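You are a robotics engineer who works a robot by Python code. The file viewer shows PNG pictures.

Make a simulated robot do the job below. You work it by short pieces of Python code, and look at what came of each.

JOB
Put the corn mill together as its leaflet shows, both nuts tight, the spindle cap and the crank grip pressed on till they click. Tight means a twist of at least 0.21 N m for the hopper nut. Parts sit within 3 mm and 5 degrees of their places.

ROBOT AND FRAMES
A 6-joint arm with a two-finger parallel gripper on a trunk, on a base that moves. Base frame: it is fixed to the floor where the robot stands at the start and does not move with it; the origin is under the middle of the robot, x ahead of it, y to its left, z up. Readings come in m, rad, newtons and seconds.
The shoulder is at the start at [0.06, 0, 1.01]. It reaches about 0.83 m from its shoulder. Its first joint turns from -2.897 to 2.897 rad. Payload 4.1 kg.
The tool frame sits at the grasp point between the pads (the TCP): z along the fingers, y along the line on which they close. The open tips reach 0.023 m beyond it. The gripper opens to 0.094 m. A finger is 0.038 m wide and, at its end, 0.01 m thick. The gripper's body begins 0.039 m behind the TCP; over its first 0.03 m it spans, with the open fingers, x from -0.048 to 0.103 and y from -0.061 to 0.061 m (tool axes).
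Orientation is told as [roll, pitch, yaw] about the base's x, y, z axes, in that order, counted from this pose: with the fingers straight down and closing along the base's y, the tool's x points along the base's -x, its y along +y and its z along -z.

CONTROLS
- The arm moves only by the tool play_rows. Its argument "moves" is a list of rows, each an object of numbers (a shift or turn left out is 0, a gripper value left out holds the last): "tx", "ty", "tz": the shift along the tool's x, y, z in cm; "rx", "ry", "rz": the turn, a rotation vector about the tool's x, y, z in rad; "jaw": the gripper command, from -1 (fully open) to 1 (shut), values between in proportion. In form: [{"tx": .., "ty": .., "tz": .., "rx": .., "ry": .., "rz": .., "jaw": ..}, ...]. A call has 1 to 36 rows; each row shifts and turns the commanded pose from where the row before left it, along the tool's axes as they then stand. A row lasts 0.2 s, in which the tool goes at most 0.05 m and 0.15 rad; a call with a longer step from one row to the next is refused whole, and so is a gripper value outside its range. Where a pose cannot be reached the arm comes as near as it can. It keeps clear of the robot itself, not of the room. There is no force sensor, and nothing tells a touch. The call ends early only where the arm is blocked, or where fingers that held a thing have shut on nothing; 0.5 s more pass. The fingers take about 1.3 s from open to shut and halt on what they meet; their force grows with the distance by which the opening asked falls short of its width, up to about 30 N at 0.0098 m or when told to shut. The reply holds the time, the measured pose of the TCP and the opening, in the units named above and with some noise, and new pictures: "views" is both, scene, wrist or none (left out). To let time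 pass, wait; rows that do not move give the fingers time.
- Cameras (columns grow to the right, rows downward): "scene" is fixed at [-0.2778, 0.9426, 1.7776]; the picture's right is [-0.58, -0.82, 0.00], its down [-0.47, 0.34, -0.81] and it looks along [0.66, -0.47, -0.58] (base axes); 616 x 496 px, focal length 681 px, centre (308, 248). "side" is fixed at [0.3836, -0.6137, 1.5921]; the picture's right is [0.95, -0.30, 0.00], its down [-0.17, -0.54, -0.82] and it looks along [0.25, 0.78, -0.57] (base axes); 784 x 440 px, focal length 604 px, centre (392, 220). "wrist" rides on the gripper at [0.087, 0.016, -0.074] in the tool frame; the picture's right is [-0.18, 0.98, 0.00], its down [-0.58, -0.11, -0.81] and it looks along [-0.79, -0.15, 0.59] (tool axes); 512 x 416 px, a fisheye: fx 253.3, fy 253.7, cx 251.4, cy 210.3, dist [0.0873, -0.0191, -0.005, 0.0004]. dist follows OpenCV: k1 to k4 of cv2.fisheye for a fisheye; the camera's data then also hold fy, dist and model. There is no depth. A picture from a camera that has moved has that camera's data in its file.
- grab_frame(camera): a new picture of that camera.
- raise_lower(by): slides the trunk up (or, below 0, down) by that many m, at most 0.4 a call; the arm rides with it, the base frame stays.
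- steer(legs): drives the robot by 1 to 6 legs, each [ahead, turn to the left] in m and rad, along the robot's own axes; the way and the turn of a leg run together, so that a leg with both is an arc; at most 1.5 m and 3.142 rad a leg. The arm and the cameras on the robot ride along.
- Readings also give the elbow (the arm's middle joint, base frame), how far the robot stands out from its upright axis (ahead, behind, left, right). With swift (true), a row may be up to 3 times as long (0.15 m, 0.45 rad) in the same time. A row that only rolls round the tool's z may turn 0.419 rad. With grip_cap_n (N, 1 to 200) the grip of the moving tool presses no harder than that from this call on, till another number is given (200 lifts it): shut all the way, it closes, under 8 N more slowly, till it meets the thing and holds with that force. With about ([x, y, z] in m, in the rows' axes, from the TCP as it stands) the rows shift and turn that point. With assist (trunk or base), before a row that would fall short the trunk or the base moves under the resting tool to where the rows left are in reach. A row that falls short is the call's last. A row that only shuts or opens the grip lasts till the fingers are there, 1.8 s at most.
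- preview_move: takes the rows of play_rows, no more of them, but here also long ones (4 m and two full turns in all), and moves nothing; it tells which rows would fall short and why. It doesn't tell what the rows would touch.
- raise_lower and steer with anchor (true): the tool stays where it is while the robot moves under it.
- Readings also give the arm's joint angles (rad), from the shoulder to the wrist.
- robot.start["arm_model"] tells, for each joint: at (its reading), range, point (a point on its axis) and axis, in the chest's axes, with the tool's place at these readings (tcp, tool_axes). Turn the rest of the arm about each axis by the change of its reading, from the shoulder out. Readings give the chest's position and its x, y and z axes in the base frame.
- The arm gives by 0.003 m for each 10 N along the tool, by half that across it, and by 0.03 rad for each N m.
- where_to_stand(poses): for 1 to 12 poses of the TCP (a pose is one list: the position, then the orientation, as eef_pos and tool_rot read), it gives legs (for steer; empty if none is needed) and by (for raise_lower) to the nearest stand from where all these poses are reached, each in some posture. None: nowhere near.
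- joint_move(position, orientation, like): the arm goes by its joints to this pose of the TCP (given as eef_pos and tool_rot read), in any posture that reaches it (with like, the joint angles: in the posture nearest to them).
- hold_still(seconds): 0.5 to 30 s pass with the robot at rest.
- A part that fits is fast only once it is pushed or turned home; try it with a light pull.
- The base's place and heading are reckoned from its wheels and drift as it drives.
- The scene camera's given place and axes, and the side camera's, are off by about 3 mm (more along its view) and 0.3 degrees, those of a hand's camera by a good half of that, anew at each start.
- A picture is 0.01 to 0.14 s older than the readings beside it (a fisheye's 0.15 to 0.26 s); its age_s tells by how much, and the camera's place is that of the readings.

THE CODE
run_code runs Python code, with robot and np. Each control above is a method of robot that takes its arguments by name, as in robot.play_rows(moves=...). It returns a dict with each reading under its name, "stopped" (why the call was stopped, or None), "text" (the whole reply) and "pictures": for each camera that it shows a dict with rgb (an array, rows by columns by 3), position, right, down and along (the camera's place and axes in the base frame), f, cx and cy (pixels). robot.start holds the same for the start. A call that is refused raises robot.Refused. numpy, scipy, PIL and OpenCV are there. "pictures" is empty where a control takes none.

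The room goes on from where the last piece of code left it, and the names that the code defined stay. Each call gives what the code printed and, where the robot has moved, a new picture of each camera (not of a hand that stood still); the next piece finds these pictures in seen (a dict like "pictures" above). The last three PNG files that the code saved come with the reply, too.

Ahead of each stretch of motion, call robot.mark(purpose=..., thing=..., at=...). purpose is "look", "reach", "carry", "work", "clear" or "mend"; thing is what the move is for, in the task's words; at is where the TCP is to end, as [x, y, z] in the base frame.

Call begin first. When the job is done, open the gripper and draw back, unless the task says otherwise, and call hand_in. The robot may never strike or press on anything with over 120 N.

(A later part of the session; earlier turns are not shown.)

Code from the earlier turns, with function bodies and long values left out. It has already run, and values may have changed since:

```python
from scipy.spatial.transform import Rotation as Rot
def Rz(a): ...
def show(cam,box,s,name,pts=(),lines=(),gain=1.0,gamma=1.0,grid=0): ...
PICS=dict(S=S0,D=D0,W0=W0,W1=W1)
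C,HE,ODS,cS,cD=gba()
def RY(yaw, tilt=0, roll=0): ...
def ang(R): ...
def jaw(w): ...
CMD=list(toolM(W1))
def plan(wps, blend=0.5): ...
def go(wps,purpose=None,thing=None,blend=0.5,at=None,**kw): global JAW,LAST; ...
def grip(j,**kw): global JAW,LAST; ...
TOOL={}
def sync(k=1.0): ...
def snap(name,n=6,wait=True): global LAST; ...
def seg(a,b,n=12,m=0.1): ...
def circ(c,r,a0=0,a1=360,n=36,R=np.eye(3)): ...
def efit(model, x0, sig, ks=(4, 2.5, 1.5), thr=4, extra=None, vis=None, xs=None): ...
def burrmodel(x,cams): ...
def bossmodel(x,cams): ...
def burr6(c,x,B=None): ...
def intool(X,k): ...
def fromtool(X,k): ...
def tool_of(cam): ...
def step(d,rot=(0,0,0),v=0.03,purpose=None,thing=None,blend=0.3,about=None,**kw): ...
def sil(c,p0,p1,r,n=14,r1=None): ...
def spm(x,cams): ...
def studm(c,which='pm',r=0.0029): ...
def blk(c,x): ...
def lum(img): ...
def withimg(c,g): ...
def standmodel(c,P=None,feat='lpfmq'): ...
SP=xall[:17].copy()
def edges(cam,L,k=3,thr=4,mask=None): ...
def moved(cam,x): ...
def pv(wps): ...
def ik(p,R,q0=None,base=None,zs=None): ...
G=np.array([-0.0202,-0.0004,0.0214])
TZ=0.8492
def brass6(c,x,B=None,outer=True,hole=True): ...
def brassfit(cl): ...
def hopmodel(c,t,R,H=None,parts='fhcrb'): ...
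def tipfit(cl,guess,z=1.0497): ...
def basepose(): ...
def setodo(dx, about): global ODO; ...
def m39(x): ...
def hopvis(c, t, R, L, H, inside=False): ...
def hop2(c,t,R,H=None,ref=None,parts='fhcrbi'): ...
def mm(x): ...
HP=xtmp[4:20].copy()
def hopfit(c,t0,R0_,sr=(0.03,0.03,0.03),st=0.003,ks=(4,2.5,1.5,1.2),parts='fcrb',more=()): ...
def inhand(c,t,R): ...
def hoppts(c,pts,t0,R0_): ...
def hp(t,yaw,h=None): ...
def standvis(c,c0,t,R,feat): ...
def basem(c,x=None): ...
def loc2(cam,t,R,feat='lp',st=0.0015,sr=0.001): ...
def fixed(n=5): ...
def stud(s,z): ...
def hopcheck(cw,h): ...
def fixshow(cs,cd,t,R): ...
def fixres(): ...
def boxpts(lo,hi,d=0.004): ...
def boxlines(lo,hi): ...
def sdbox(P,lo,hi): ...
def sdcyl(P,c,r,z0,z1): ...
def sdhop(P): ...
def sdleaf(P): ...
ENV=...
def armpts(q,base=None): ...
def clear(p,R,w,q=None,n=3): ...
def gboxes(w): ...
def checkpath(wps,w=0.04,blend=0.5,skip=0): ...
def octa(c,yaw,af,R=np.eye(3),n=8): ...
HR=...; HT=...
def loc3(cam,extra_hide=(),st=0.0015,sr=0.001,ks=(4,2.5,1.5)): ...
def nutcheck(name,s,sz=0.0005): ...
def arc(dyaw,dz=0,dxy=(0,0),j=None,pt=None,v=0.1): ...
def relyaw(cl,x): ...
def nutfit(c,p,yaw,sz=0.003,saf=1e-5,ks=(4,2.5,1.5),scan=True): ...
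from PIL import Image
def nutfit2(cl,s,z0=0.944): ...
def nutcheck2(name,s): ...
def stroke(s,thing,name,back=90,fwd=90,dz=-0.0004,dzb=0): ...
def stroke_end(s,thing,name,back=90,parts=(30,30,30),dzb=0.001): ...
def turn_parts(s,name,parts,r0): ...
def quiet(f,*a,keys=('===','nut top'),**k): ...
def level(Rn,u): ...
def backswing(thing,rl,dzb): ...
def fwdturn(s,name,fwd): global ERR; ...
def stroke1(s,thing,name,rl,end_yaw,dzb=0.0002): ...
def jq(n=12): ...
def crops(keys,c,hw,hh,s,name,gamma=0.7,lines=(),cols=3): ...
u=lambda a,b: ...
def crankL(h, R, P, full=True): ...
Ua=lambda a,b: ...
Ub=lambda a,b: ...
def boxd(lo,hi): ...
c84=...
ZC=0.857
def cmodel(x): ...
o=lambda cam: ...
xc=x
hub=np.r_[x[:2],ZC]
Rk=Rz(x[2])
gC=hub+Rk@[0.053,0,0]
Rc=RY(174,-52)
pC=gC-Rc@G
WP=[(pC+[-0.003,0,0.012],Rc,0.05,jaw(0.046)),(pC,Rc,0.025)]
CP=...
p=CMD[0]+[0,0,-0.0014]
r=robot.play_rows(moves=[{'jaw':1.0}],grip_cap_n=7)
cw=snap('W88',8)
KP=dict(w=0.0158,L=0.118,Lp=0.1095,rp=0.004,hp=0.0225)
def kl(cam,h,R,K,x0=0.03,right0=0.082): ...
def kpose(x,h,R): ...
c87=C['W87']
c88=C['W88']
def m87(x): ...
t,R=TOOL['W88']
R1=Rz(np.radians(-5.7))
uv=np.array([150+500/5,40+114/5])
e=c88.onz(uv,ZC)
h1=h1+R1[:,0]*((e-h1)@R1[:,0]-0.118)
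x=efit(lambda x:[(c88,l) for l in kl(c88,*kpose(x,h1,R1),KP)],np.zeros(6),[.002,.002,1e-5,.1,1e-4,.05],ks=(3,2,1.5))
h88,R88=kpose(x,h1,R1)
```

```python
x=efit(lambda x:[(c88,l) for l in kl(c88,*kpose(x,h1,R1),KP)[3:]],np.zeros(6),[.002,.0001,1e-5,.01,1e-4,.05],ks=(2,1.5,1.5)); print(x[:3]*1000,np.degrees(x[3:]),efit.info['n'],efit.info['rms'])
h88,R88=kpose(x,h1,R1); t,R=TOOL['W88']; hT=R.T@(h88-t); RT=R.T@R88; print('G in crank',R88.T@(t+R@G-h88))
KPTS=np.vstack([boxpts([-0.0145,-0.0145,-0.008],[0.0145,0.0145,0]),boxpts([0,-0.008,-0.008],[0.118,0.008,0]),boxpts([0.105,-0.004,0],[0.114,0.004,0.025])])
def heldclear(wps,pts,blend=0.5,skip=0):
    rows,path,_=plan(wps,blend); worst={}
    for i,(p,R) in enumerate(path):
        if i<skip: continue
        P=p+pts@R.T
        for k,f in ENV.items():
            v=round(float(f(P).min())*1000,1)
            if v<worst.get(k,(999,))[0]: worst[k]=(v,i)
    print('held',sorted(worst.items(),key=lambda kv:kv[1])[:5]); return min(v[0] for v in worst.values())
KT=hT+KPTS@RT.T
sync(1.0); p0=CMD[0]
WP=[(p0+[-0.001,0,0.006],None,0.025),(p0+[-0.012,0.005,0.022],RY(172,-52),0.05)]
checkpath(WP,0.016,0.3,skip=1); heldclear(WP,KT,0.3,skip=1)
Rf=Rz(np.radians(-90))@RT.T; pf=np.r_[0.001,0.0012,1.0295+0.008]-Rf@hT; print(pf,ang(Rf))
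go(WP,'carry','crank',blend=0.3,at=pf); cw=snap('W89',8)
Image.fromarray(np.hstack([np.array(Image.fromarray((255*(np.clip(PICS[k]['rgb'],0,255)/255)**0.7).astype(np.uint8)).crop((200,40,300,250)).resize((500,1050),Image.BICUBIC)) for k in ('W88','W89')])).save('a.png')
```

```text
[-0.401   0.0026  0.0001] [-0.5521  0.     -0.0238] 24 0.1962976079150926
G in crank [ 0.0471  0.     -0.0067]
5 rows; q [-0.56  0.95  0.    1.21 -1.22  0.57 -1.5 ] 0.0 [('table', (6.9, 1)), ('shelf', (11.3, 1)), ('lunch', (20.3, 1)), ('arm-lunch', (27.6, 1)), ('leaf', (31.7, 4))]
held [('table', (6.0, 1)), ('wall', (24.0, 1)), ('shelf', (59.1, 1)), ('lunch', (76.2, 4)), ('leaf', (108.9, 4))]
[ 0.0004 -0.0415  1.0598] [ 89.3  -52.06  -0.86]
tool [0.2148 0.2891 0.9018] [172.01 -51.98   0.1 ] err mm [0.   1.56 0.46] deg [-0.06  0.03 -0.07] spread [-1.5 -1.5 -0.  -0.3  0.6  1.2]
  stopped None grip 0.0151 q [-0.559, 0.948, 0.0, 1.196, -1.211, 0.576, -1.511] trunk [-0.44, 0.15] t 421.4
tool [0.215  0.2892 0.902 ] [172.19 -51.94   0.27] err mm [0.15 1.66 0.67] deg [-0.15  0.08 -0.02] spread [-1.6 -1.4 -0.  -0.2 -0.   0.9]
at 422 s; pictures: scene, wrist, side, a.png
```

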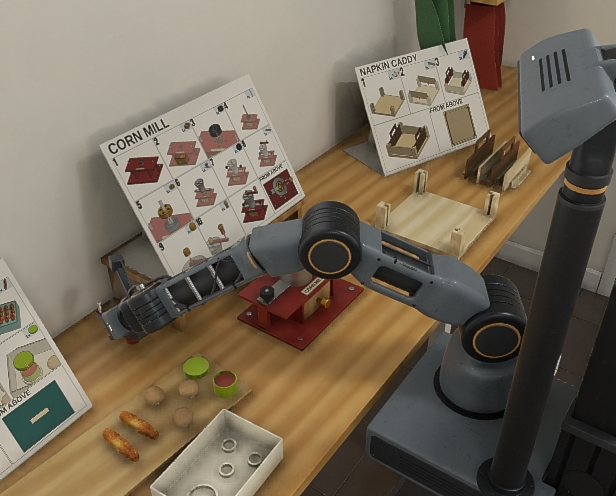

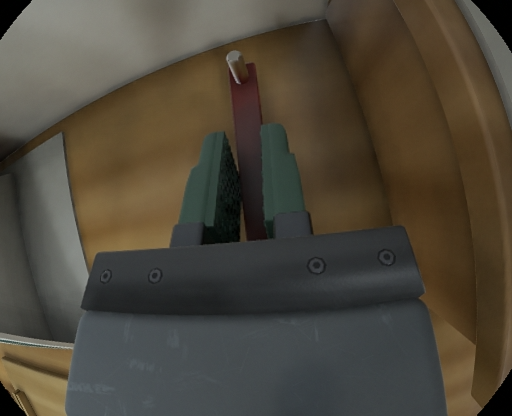

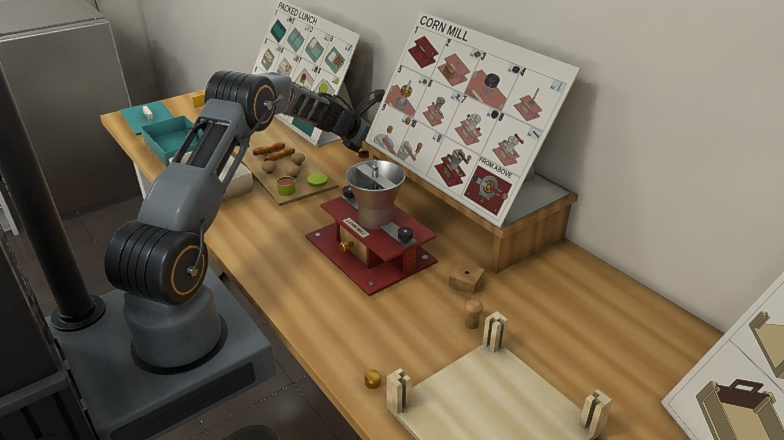

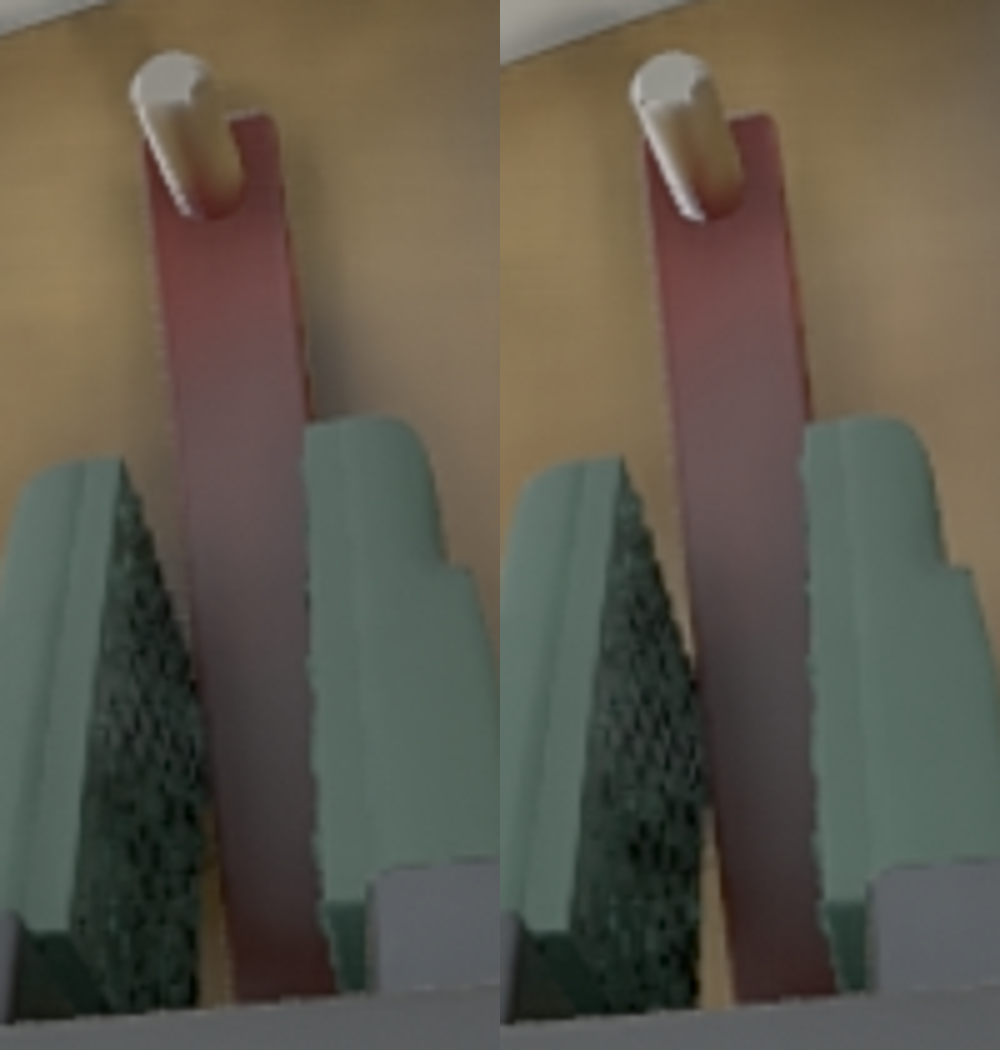

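```python
x[3]*=0.5; h88,R88=kpose(x,h1,R1); t,R=TOOL['W88']; hT=R.T@(h88-t); RT=R.T@R88; KT=hT+KPTS@RT.T
AXK=np.array([0.001,0.0012])
Rf=Rz(np.radians(-90))@RT.T; ph=np.r_[AXK,1.061]-Rf@hT; print(ph,ang(Rf))
sync(1.0)
WP=[((0.15,0.305,0.975),RY(162,-52),0.12),((0.04,0.27,1.07),RY(138,-52),0.16),((0.0,0.14,1.105),RY(105,-52),0.16),(ph+[0,0.02,0.018],Rf,0.14),(ph+[0,0,0.007],Rf,0.06),(ph,Rf,0.03)]
a=checkpath(WP,0.016,0.6); b=heldclear(WP,KT,0.6)
rows,path,_=plan(WP,0.6); print([((p+R_@hT)*1000).round().tolist() for p,R_ in path[-12:]])
```

```text
[ 0.0005 -0.0415  1.0833] [ 89.65 -52.06  -0.41]
26 rows; q [-0.23  0.22  0.    1.81 -0.88  1.46 -1.07] 0.0 [('shelf', (19.2, 0)), ('spindle', (22.3, 20)), ('hop', (22.7, 19)), ('table', (26.4, 0)), ('lunch', (26.7, 1)), ('leaf', (33.1, 0))]
held [('hop', (3.0, 25)), ('spindle', (3.0, 25)), ('leaf', (24.6, 8)), ('table', (25.5, 0)), ('lunch', (28.0, 4))]
[[-8.0, 189.0, 1078.0], [-9.0, 162.0, 1081.0], [-7.0, 135.0, 1082.0], [-5.0, 108.0, 1081.0], [-3.0, 82.0, 1080.0], [-2.0, 55.0, 1080.0], [-0.0, 33.0, 1078.0], [1.0, 16.0, 1074.0], [1.0, 7.0, 1069.0], [1.0, 2.0, 1065.0], [1.0, 1.0, 1062.0], [1.0, 1.0, 1061.0]]
at 422 s; pictures: none, as the robot has not moved
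```

```python
go(WP,'carry','crank',blend=0.6,at=ph-[0,0,0.0235])
def kfit(name,pitch=0.03):
    c=C[name]; t,R=TOOL[name]; h_,R_=t+R@hT,R@RT
    x=efit(lambda x:[(c,l) for l in kl(c,*kpose(x,h_,R_),KP)[3:]],np.zeros(6),[.0001,.0001,1e-5,.01,pitch,.05],ks=(2,1.5,1.5)); print('  in-hand shift',(x[:3]*1000).round(2),np.degrees(x[3:]).round(2),efit.info['n'],round(efit.info['rms'],2)); return x
def kcheck(name):
    cw=snap(name,6); t,R=TOOL[name]; hide=[(t+R@(hT+RT@[d,0,0]),0.013) for d in np.arange(0,0.125,0.01)]+[(t+R@(hT+RT@[0.11,0,0.02]),0.008)]
    cl=loc3(cw,hide); kfit(name); t,R=tool_of(cl); h_=t+R@hT; R_=R@RT
    print('  hub-axis',((h_[:2]-AXK)*1000).round(2),'hub bottom z',round((h_[2]-0.008)*1000,2),'rot',np.degrees(Rot.from_matrix(R_@Rz(np.radians(90))).as_rotvec()).round(2),'z lag',round((t[2]-CMD[0][2])*1000,2)); return cl,h_,R_
kfit('W88'); kfit('W89')
cl,h_,R_=kcheck('W90')
Ls=[L for _,L in standvis(cl,cl,HT,HR,'lp')+hop2(cl,HT,HR,None,(cl,HT,HR),'f')]
show(cl,(110,20,400,260),4,'a.png',lines=Ls,gamma=0.7)
sc,sd=fixed(8); kk=crankL(h_,R_,CP)+[circ(h_+R_@[0.1093,0,0.024],0.003),circ(np.r_[AXK,1.049],0.003)]
crops([sd,sc],np.r_[0,-0.04,1.05],50,40,9,'b.png',0.7,lines=kk,cols=2)
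```

```text
tool [-0.0018 -0.0436  1.0797] [ 89.17 -51.89  -0.54] err mm [-2.3  -2.13 -3.68] deg [ 0.17 -0.08 -0.37] spread [-0.6  1.2 -0.6 -0.1  1.1  2.2]
  stopped None grip 0.0151 q [-0.225, 0.218, 0.0, 1.815, -0.881, 1.457, -1.061] trunk [-0.44, 0.15] t 427.4
  in-hand shift [0.03 0.   0.  ] [-0.48  0.1  -0.06] 24 0.18
  in-hand shift [ 0. -0.  0.] [-0.27  0.    0.05] 25 0.19
tool [-0.0018 -0.0435  1.0797] [ 89.24 -51.87  -0.49] err mm [-2.28 -2.02 -3.63] deg [ 0.19 -0.05 -0.36] spread [-0.5  1.2 -0.6 -0.2  1.1  2. ]
loc [ 0.88 -0.13 -0.12 -0.02 -0.11 -0.06] n 16 rms 0.23 [0.38 0.5  1.44]
  in-hand shift [-0.03 -0.01 -0.  ] [-0.15 -0.17 -0.11] 24 0.24
  hub-axis [-1.1  -2.08] hub bottom z 1049.4 rot [ 0.19 -0.06 -0.36] z lag -3.75
at 428 s; pictures: scene, wrist, side, a.png, b.png
```

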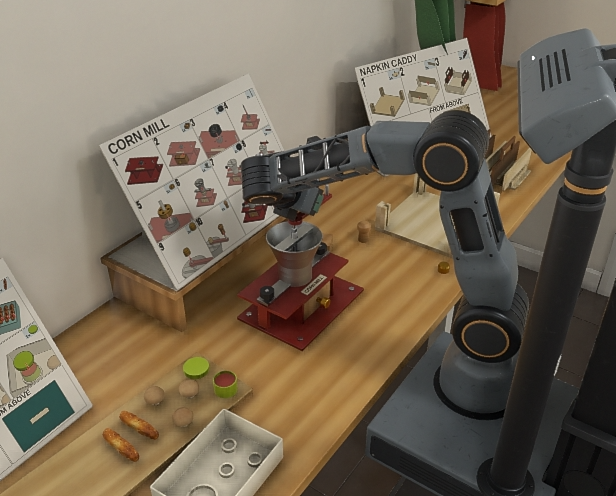

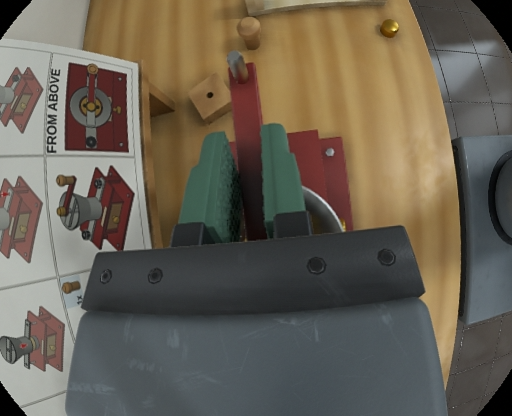

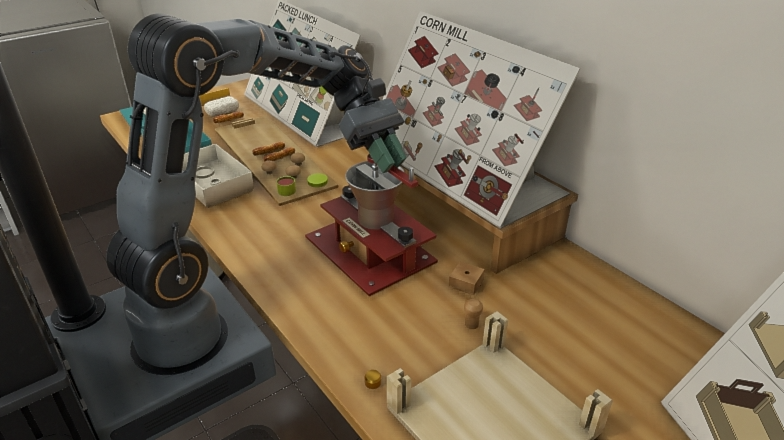

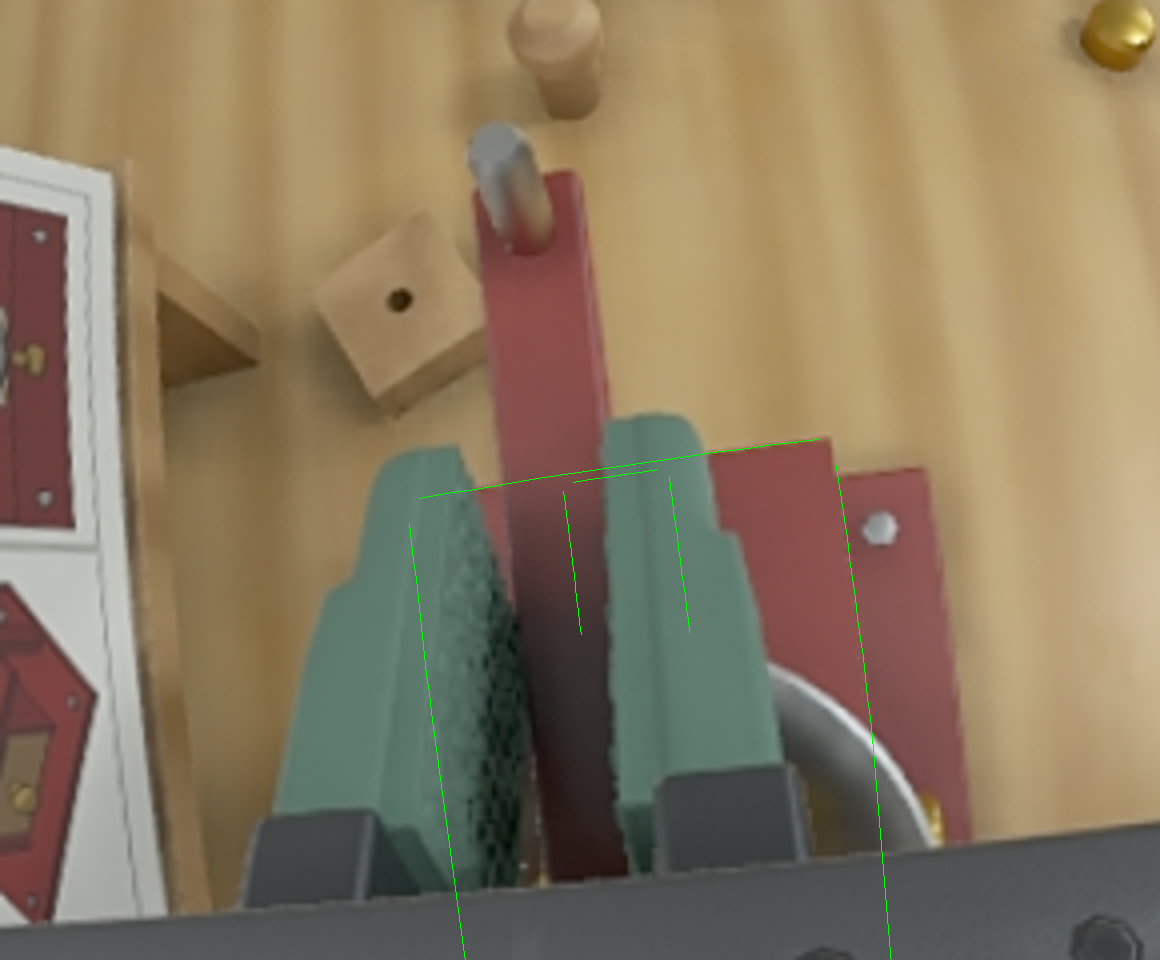

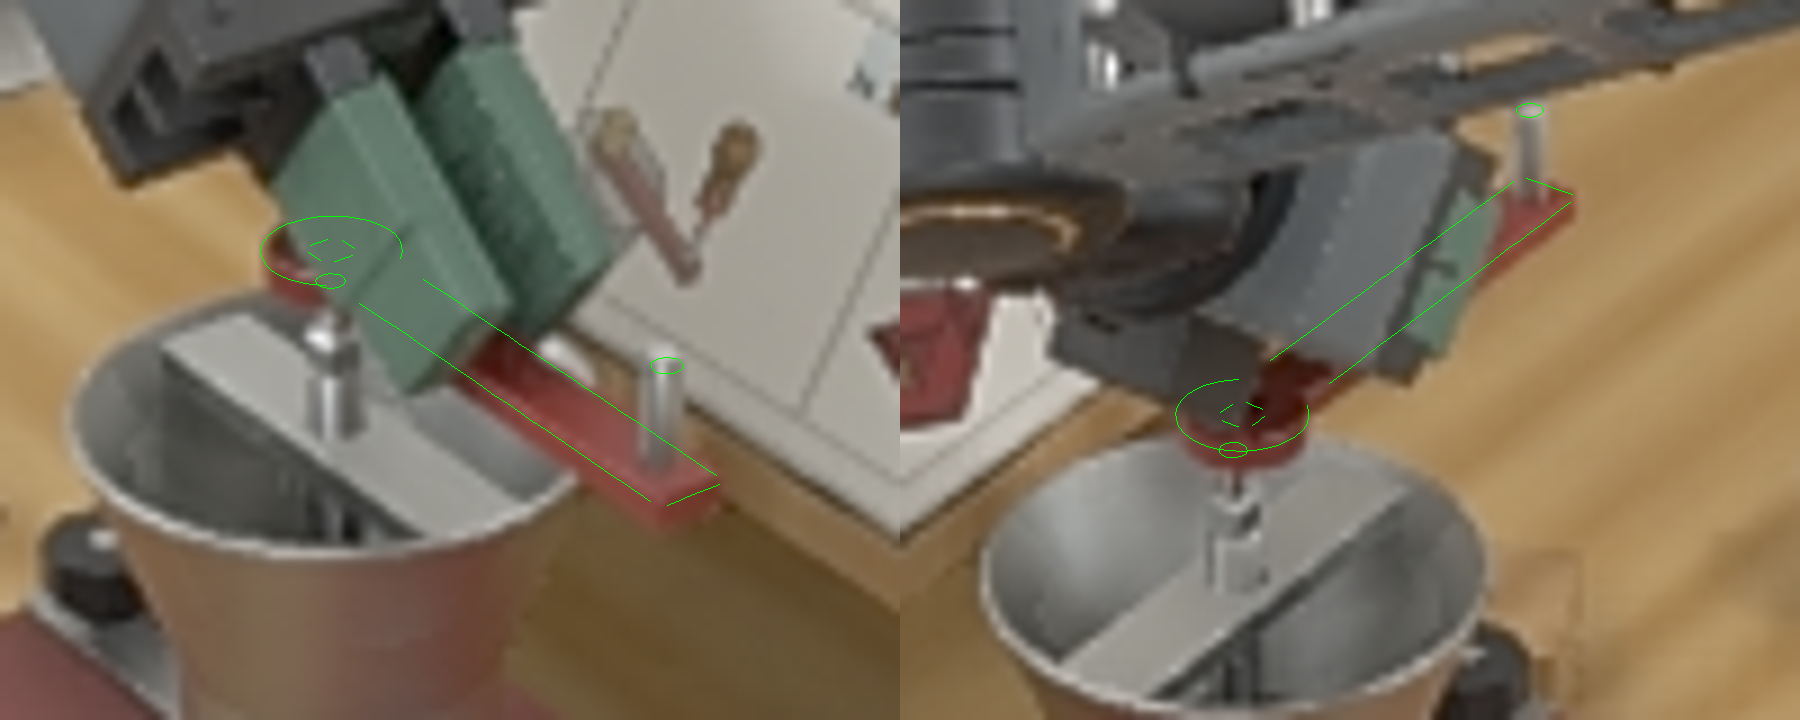

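```python
print(HP,HT,SP)
crops([sd,sc],np.r_[0,0,1.04],22,22,20,'b.png',0.7,cols=2)
```

```text
[0.0918 0.0042 0.0143 0.1076 0.0057 0.0348 0.0442 0.0542 0.1013 0.0977 0.0065 0.0114 0.0542 0.0495 0.0318 0.008 ] [0.001  0.0009 0.9176] [ 0.9176  0.0596  0.1116 -0.056  -0.0399  0.035   0.0006  0.0276  0.0038  0.0006  0.0029  0.9335  0.0916  0.942   0.0028  0.0037  0.006 ]
at 428 s; pictures: b.png
```

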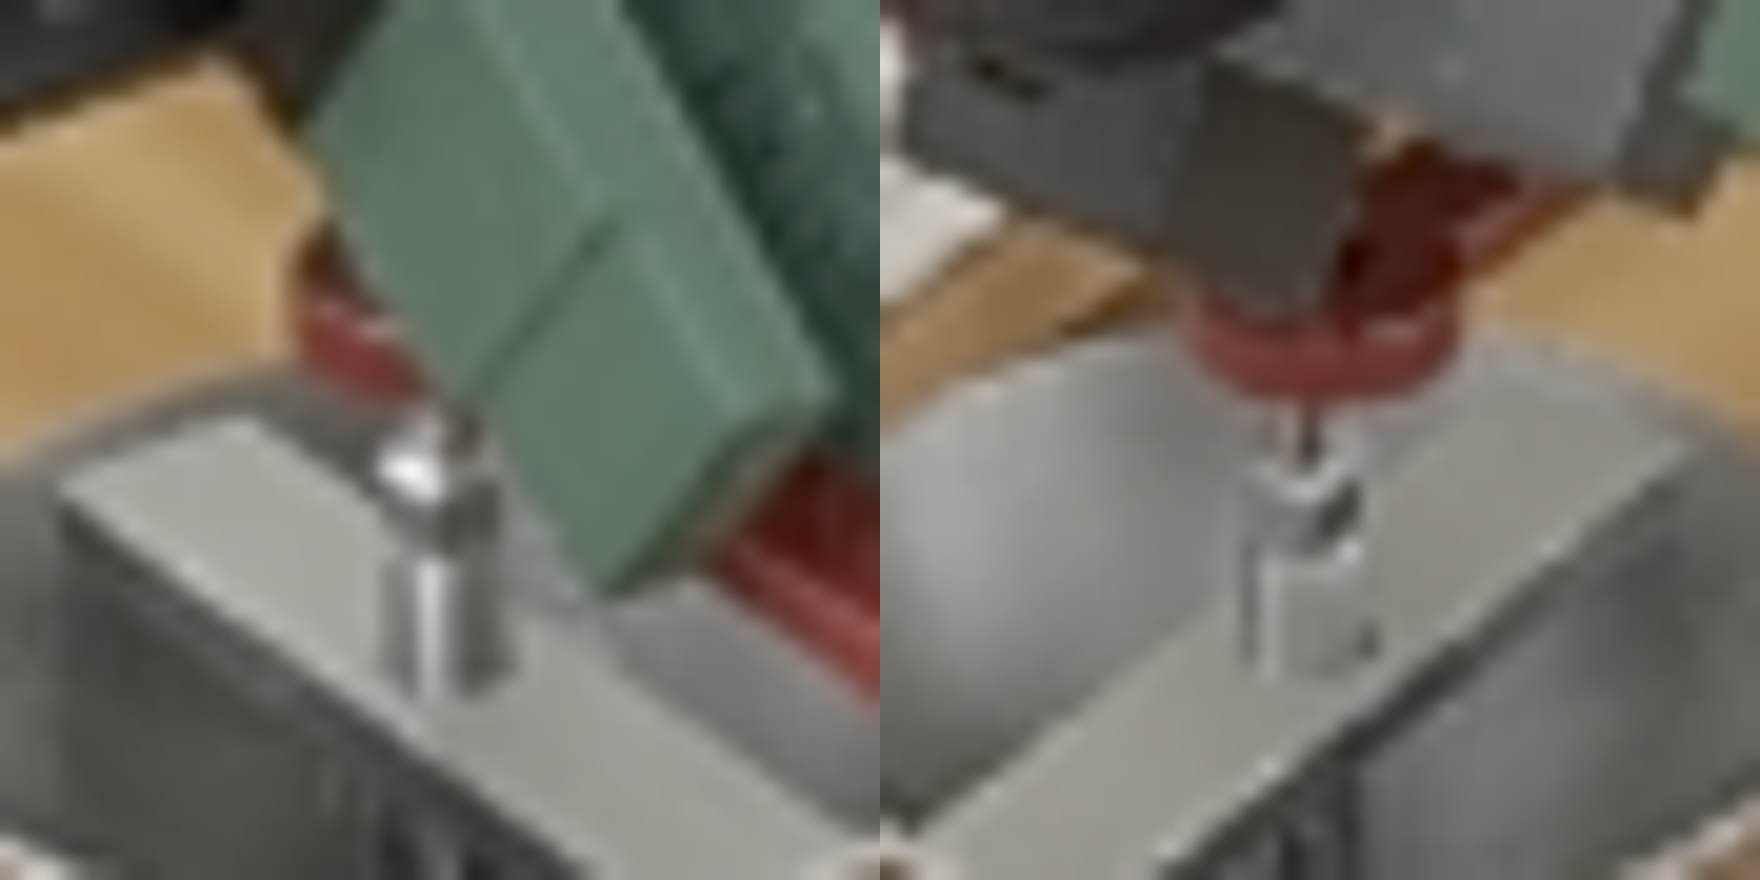

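```python
RIMZ=HT[2]+HP[8]
def locfix(c):
    T=lambda *p:HT+HR@np.array(p); a=np.degrees(np.arctan2(*(c.t-HT)[[1,0]]))
    Ls=[circ(T(0,0,HP[8]-0.001),0.0556,a+70,a+115,14),circ(T(0,0,HP[8]-0.001),0.0556,a-115,a-70,14)]
    if c.img.shape[1]==784: Ls=Ls[1:]+[circ(T(0,0,HP[8]-0.001),0.0556,a-140,a-115,8)]
    Ls+=[seg(T(k*HP[11],s*0.014,HP[9]),T(k*HP[11],s*0.036,HP[9]),8,0) for k in (1,-1) for s in (1,-1)]
    x=efit(lambda x:(lambda cc:[(cc,L) for L in Ls])(moved(c,np.r_[x,0,0,0])),np.zeros(3),[0.001]*3,ks=(2,1.5,1.5)); print('  fixloc',(x*1000).round(2),efit.info['n'],round(efit.info['rms'],2)); return moved(c,np.r_[x,0,0,0]),Ls
scl,L1=locfix(sc); sdl,L2=locfix(sd)
def hubm(x,scl,sdl):
    out=[]; b=x[:3]; r=x[3]
    a=np.degrees(np.arctan2(*(scl.t-b)[[1,0]])); out+=[(scl,circ(b,r,a-80,a+80,20))]+sil(scl,b+[0,0,0.001],b+[0,0,0.005],r,3)
    a=np.degrees(np.arctan2(*(sdl.t-b)[[1,0]])); out+=[(sdl,circ(b,r,a-85,a-20,10)),sil(sdl,b+[0,0,0.001],b+[0,0,0.007],r,4)[1]]
    return out
xh=efit(lambda x:hubm(x,scl,sdl),np.r_[h_-[0,0,0.008],0.0142],[.003,.003,.003,.0002],ks=(2,1.5,1.5)); print('hub by fixed cams',((xh[:2]-AXK)*1000).round(2),xh[2:]*1000,efit.info['n'],efit.info['rms'],efit.info['sd']*1000)
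xh0=efit(lambda x:hubm(x,sc,sd),np.r_[h_-[0,0,0.008],0.0142],[.003,.003,.003,.0002],ks=(2,1.5,1.5)); print('unshifted',((xh0[:2]-AXK)*1000).round(2),xh0[2:]*1000)
sp=[circ(np.r_[AXK,1.0153],0.006),circ(np.r_[AXK,1.0295],0.006)]
crops([sdl],np.r_[0,0,1.03],32,28,14,'a.png',0.7,lines=L2+sp+[l for c,l in hubm(xh,scl,sdl) if c is sdl],cols=1)
crops([scl],np.r_[0,0,1.03],32,28,14,'b.png',0.7,lines=L1+sp+[l for c,l in hubm(xh,scl,sdl) if c is scl],cols=1)
def locK(cam,st=0.0015,sr=0.001):
    T=lambda *p:HT+np.array(p)
    Ls=[seg(T(-0.056,-SP[2],0),T(-0.032,-SP[2],0),14,0),seg(T(-SP[1],-0.109,0),T(-SP[1],-0.103,0),4,0),seg(T(-SP[1],-0.095,0),T(-SP[1],-0.05,0),12,0),circ(T(0,0,HP[8]-0.0005),0.0556,195,250,20)]
    x=efit(lambda x:(lambda c:[(c,L) for L in Ls])(moved(cam,x)),np.zeros(6),[st,st,0.0007]+[sr]*3,ks=(3,2,1.5)); print('  locK',(x*1000).round(2),'n',efit.info['n'],'rms',round(efit.info['rms'],2),(efit.info['sd'][:3]*1000).round(2)); return moved(cam,x),Ls
ck,Ls=locK(C['W90']); t,R=tool_of(ck); print('hub by wrist',(((t+R@hT)[:2]-AXK)*1000).round(2),(t+R@hT)[2]-0.008)
show(ck,(270,115,370,245),8,'c.png',lines=Ls,gamma=0.7)
# rim radius as the wrist camera sees it
for cc in (c84,):
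    x=efit(lambda x:[(cc,circ(np.r_[x[:2],RIMZ-0.0005],x[2],a0,a1,25)) for a0,a1 in ((140,255),(-50,30))],np.r_[HT[:2],0.0556],[.002,.002,.002],ks=(2,1.5,1.5)); print('rim',x*1000,efit.info['rms'])
```

```text
fixloc [-0.46 -0.51  0.37] 58 0.25
  fixloc [-1.07  1.09  0.76] 49 0.21
hub by fixed cams [-2.14 -2.2 ] [1053.1534   14.0127] 39 0.2236832505355645 [0.3104 0.3752 0.312  0.185 ]
unshifted [-0.82 -2.72] [1051.9665   14.0192]
  locK [ 0.69  0.2   0.27 -0.25  0.07 -0.14] n 40 rms 0.17 [0.22 0.26 0.57]
hub by wrist [-1.3  -1.79] 1.0497745712648028
rim [ 0.4859  0.9644 55.4038] 0.18519274460837515
at 428 s; pictures: a.png, b.png, c.png
```

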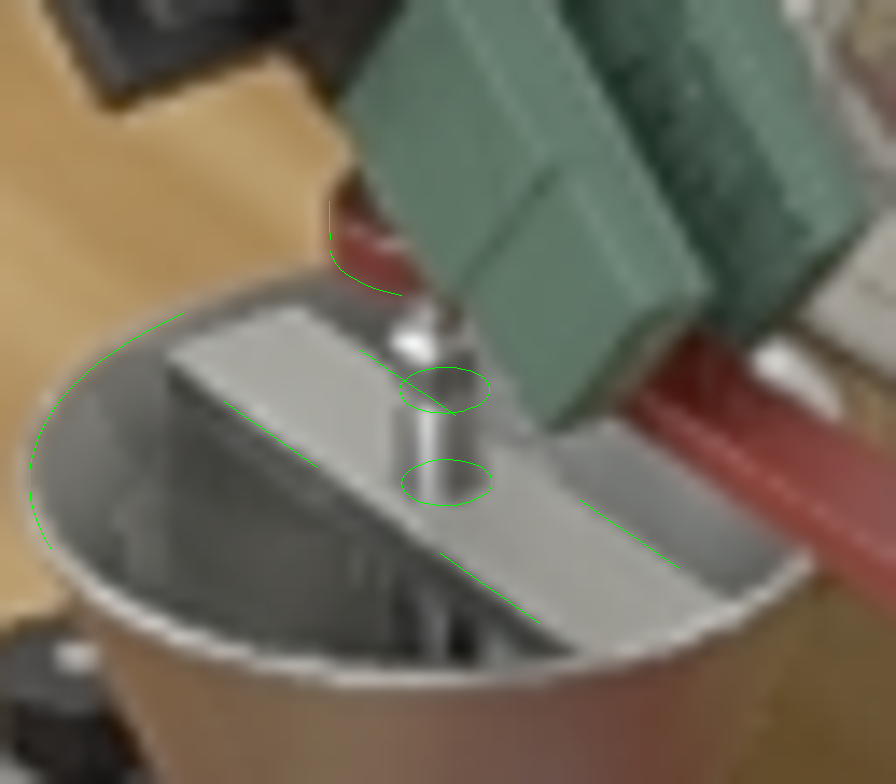

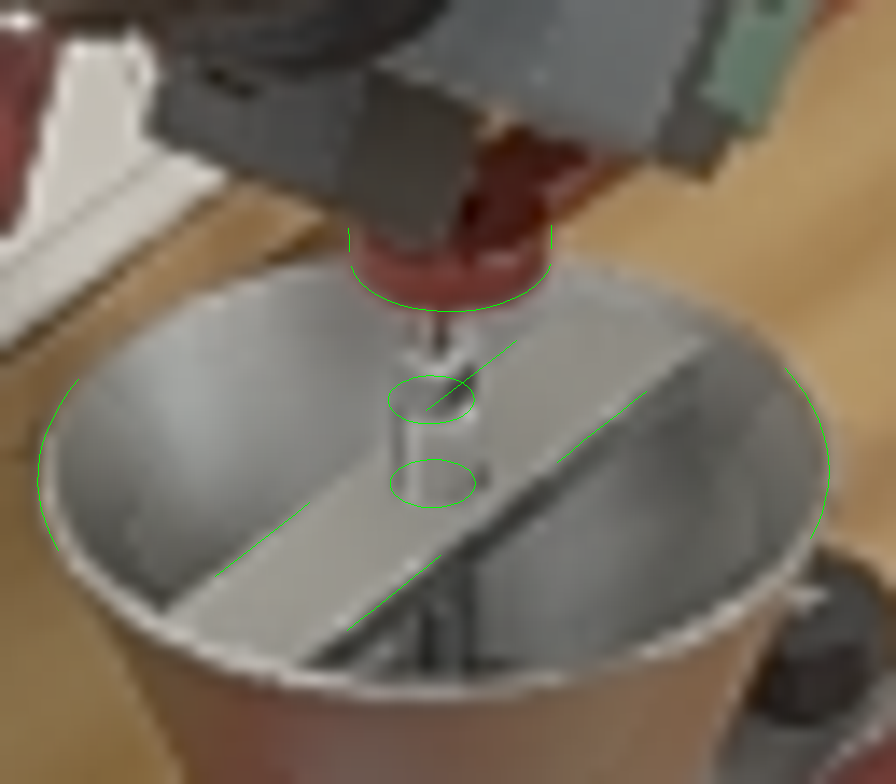

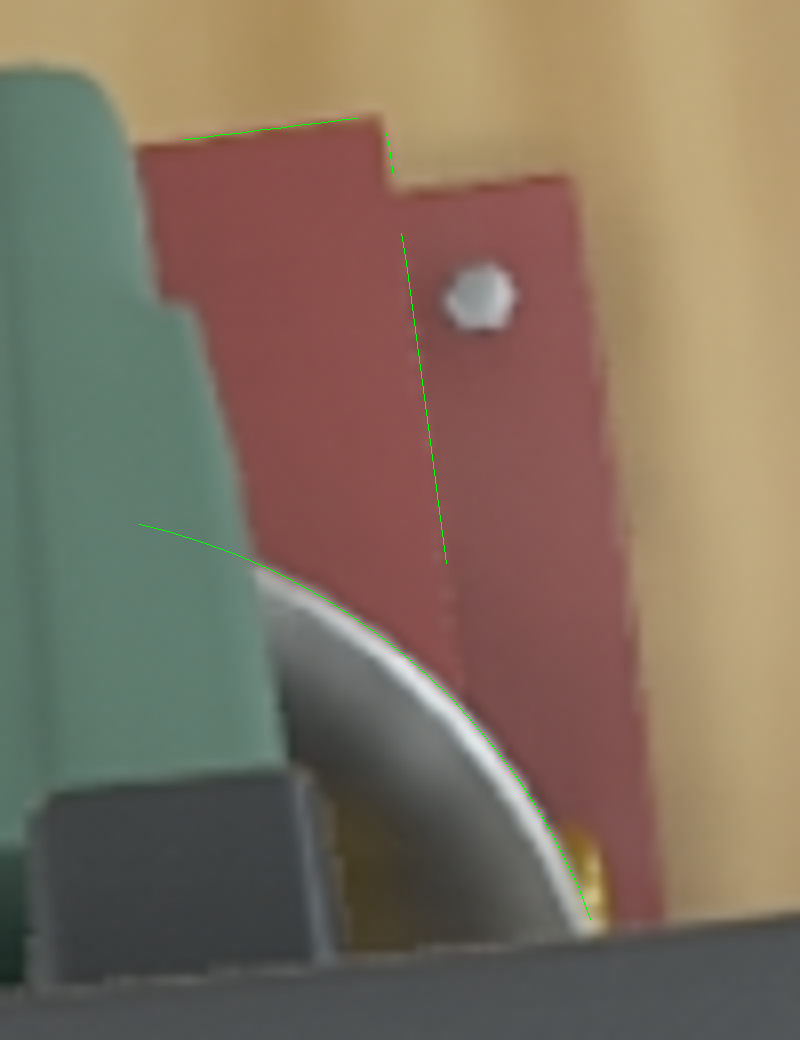

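```python
def kcheck(name,fx=True):
    cw=snap(name,6); ck,_=locK(cw); kfit(name); t,R=tool_of(ck); h_=t+R@hT; R_=R@RT
    print('  hub-axis',((h_[:2]-AXK)*1000).round(2),'hub bottom z',round((h_[2]-0.008)*1000,2),'rot',np.degrees(Rot.from_matrix(R_@Rz(np.radians(90))).as_rotvec()).round(2),'z lag',round((t[2]-CMD[0][2])*1000,2))
    if fx:
        sc,sd=fixed(8); C['S'+name]=sc; C['D'+name]=sd
        xh0=efit(lambda x:hubm(x,sc,sd),np.r_[h_-[0,0,0.006],0.0141],[.003,.003,.003,.0001],ks=(2,1.5,1.5)); print('  fixed cams',((xh0[:2]-AXK)*1000).round(2),xh0[2:]*1000)
        crops([sd,sc],np.r_[0,-0.03,1.04],40,32,11,'b.png',0.7,cols=2)
    return ck,h_,R_
sync(1.0)
step([0.0013,0.002,0],(0,0,0.36),v=0.008,about=CMD[1]@hT)
ck,h_,R_=kcheck('W91')
```

```text
tool [ 0.0017 -0.0404  1.0796] [ 89.73 -51.87  -0.56] err mm [ 1.95  1.06 -0.12] deg [-0.   -0.05  0.19] spread [-2.8 -0.8  0.3 -1.   0.1  2.6]
  stopped None grip 0.0151 q [-0.23, 0.225, 0.0, 1.805, -0.881, 1.456, -1.066] trunk [-0.44, 0.15] t 429.1
tool [ 0.0016 -0.0407  1.0793] [ 89.73 -51.88  -0.5 ] err mm [ 1.83  0.83 -0.36] deg [-0.01 -0.01  0.15] spread [-2.8 -0.8  0.2 -1.2  0.2  2.5]
  locK [ 0.27  0.16  0.08 -0.13  0.17 -0.31] n 43 rms 0.2 [0.22 0.25 0.57]
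  in-hand shift [-0.04 -0.01 -0.  ] [-0.26 -0.03 -0.06] 24 0.24
  hub-axis [1.29 1.01] hub bottom z 1049.22 rot [ 0.18 -0.05  0.13] z lag -0.28
  fixed cams [ 2.01 -0.1 ] [1051.3199   14.0594]
at 430 s; pictures: scene, wrist, side, b.png
```

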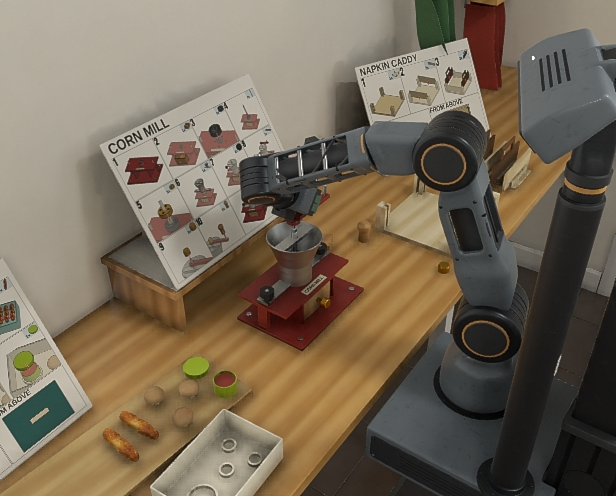

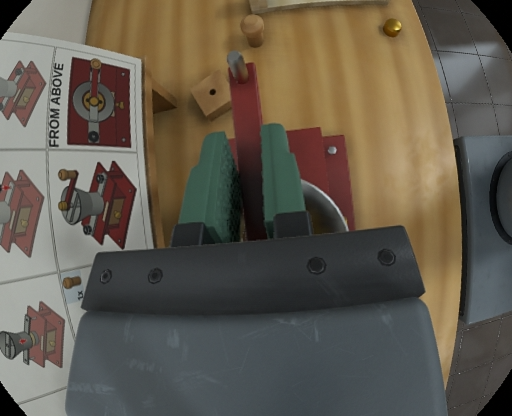

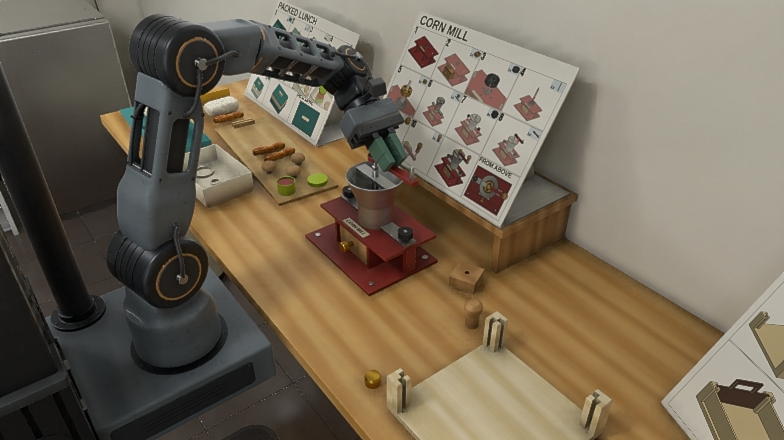

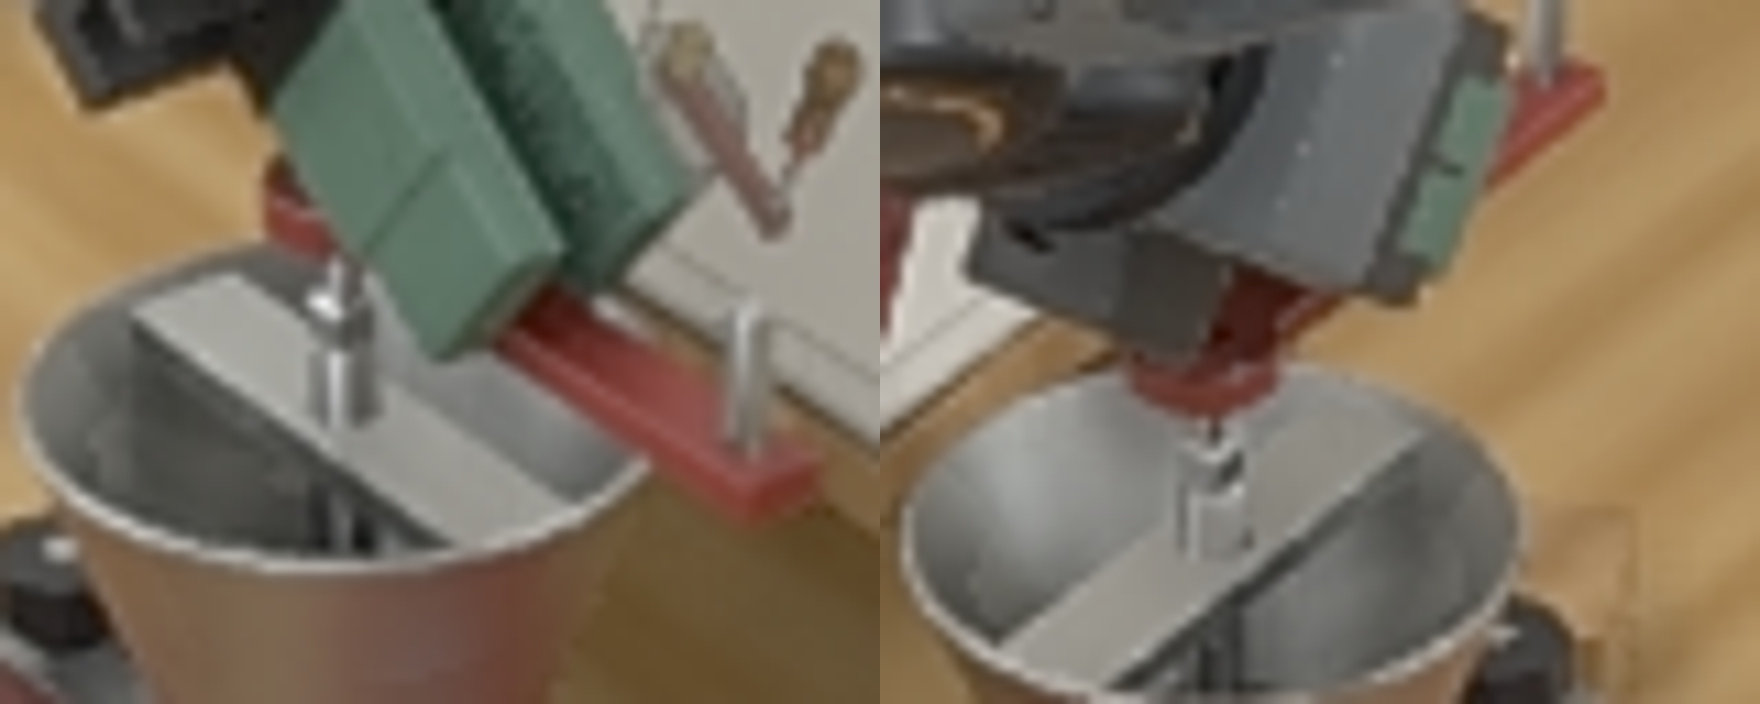

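```python
p0=CMD[0]
go([(p0+[-0.0009,-0.0005,-0.0005],None,0.005),(p0+[-0.0009,-0.0005,-0.008],None,0.012)],blend=0.3)
ck,h_,R_=kcheck('W92')
```

```text
tool [ 0.0005 -0.0405  1.0727] [ 89.71 -51.88  -0.58] err mm [1.65 1.5  1.01] deg [-0.01 -0.06  0.19] spread [-1.6  1.3 -0.5 -0.6  0.2  1.6]
  stopped None grip 0.0151 q [-0.23, 0.23, 0.0, 1.822, -0.883, 1.442, -1.049] trunk [-0.44, 0.15] t 431.0
tool [ 0.0005 -0.0402  1.0727] [ 89.76 -51.88  -0.54] err mm [1.63 1.78 1.01] deg [-0.01 -0.03  0.2 ] spread [-1.5  1.2 -0.5 -0.7  0.9  1.6]
  locK [-0.07 -0.09 -0.06 -0.02  0.3  -0.38] n 40 rms 0.2 [0.22 0.25 0.56]
  in-hand shift [-0.05 -0.01 -0.  ] [-0.43  0.04  0.03] 24 0.25
  hub-axis [-0.2   1.23] hub bottom z 1042.45 rot [ 0.18 -0.06  0.18] z lag 0.94
  fixed cams [-0.29 -0.22] [1044.205    14.0548]
at 432 s; pictures: scene, wrist, side, b.png
```

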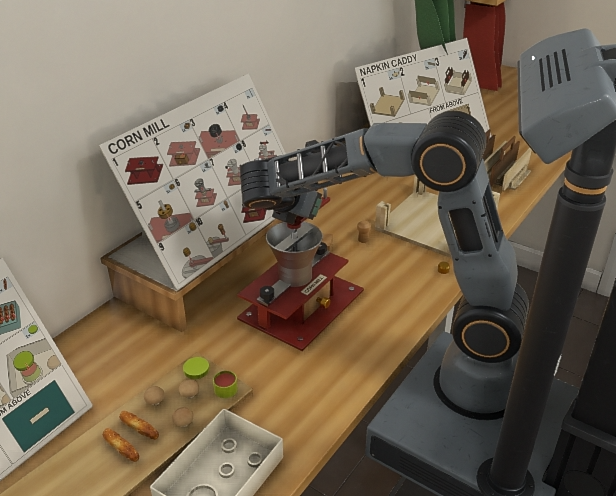

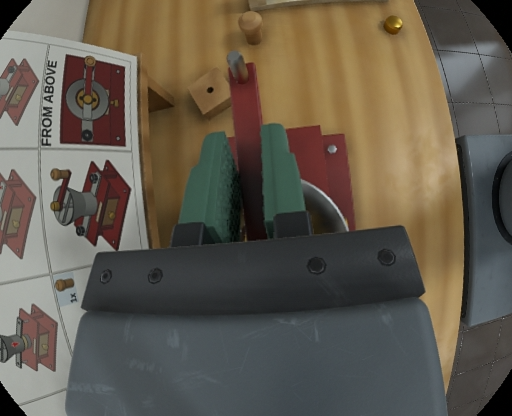

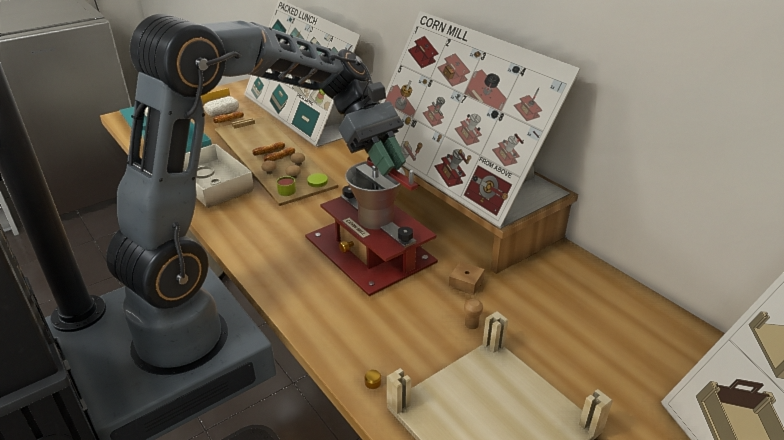

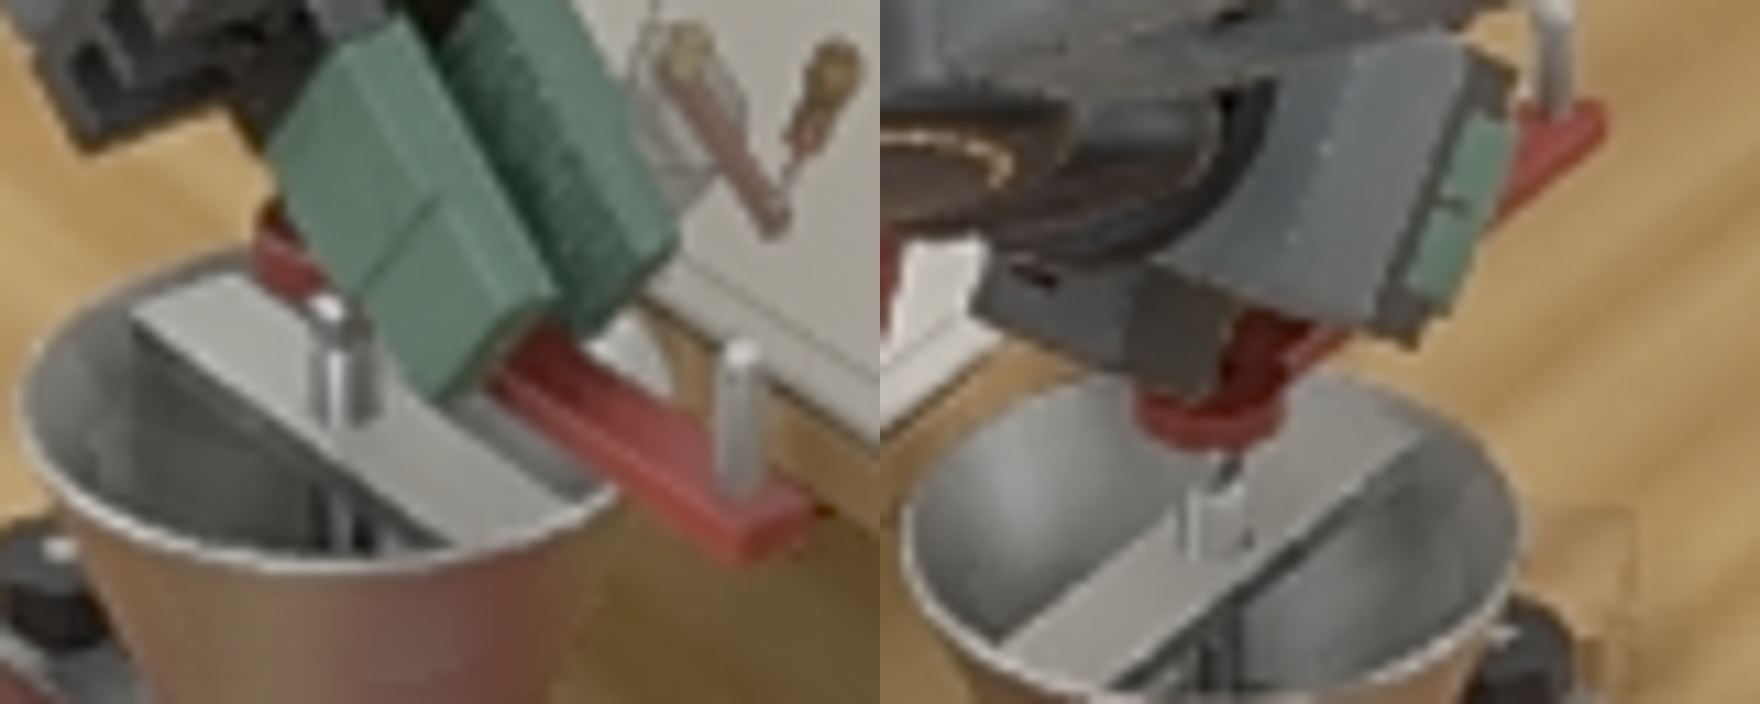

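```python
p0=CMD[0]
go([(p0+[0.0002,-0.0006,-0.002],None,0.008),(p0+[0.0002,-0.0006,-0.009],None,0.008)],blend=0.3)
ck,h_,R_=kcheck('W93')
```

```text
tool [-0.0004 -0.0428  1.0639] [ 89.64 -51.84  -0.62] err mm [ 0.52 -0.22  1.23] deg [ 0.03 -0.08  0.15] spread [-2.6  0.8 -0.7 -1.   1.3  1.8]
  stopped None grip 0.0151 q [-0.227, 0.237, 0.0, 1.84, -0.887, 1.424, -1.03] trunk [-0.44, 0.15] t 433.3
tool [-0.0004 -0.0428  1.0637] [ 89.7  -51.88  -0.53] err mm [ 0.56 -0.23  1.04] deg [-0.01 -0.03  0.14] spread [-2.5  0.9 -0.7 -0.9  1.3  1. ]
  locK [ 0.31  0.82  0.05 -0.05  0.27 -0.27] n 38 rms 0.18 [0.21 0.24 0.55]
  in-hand shift [-0.05 -0.01 -0.  ] [-0.22  0.08 -0.02] 24 0.3
  hub-axis [-0.65 -0.47] hub bottom z 1033.59 rot [ 0.18 -0.06  0.13] z lag 1.09
  fixed cams [-0.21 -1.85] [1035.4361   14.0429]
at 434 s; pictures: scene, wrist, side, b.png
```

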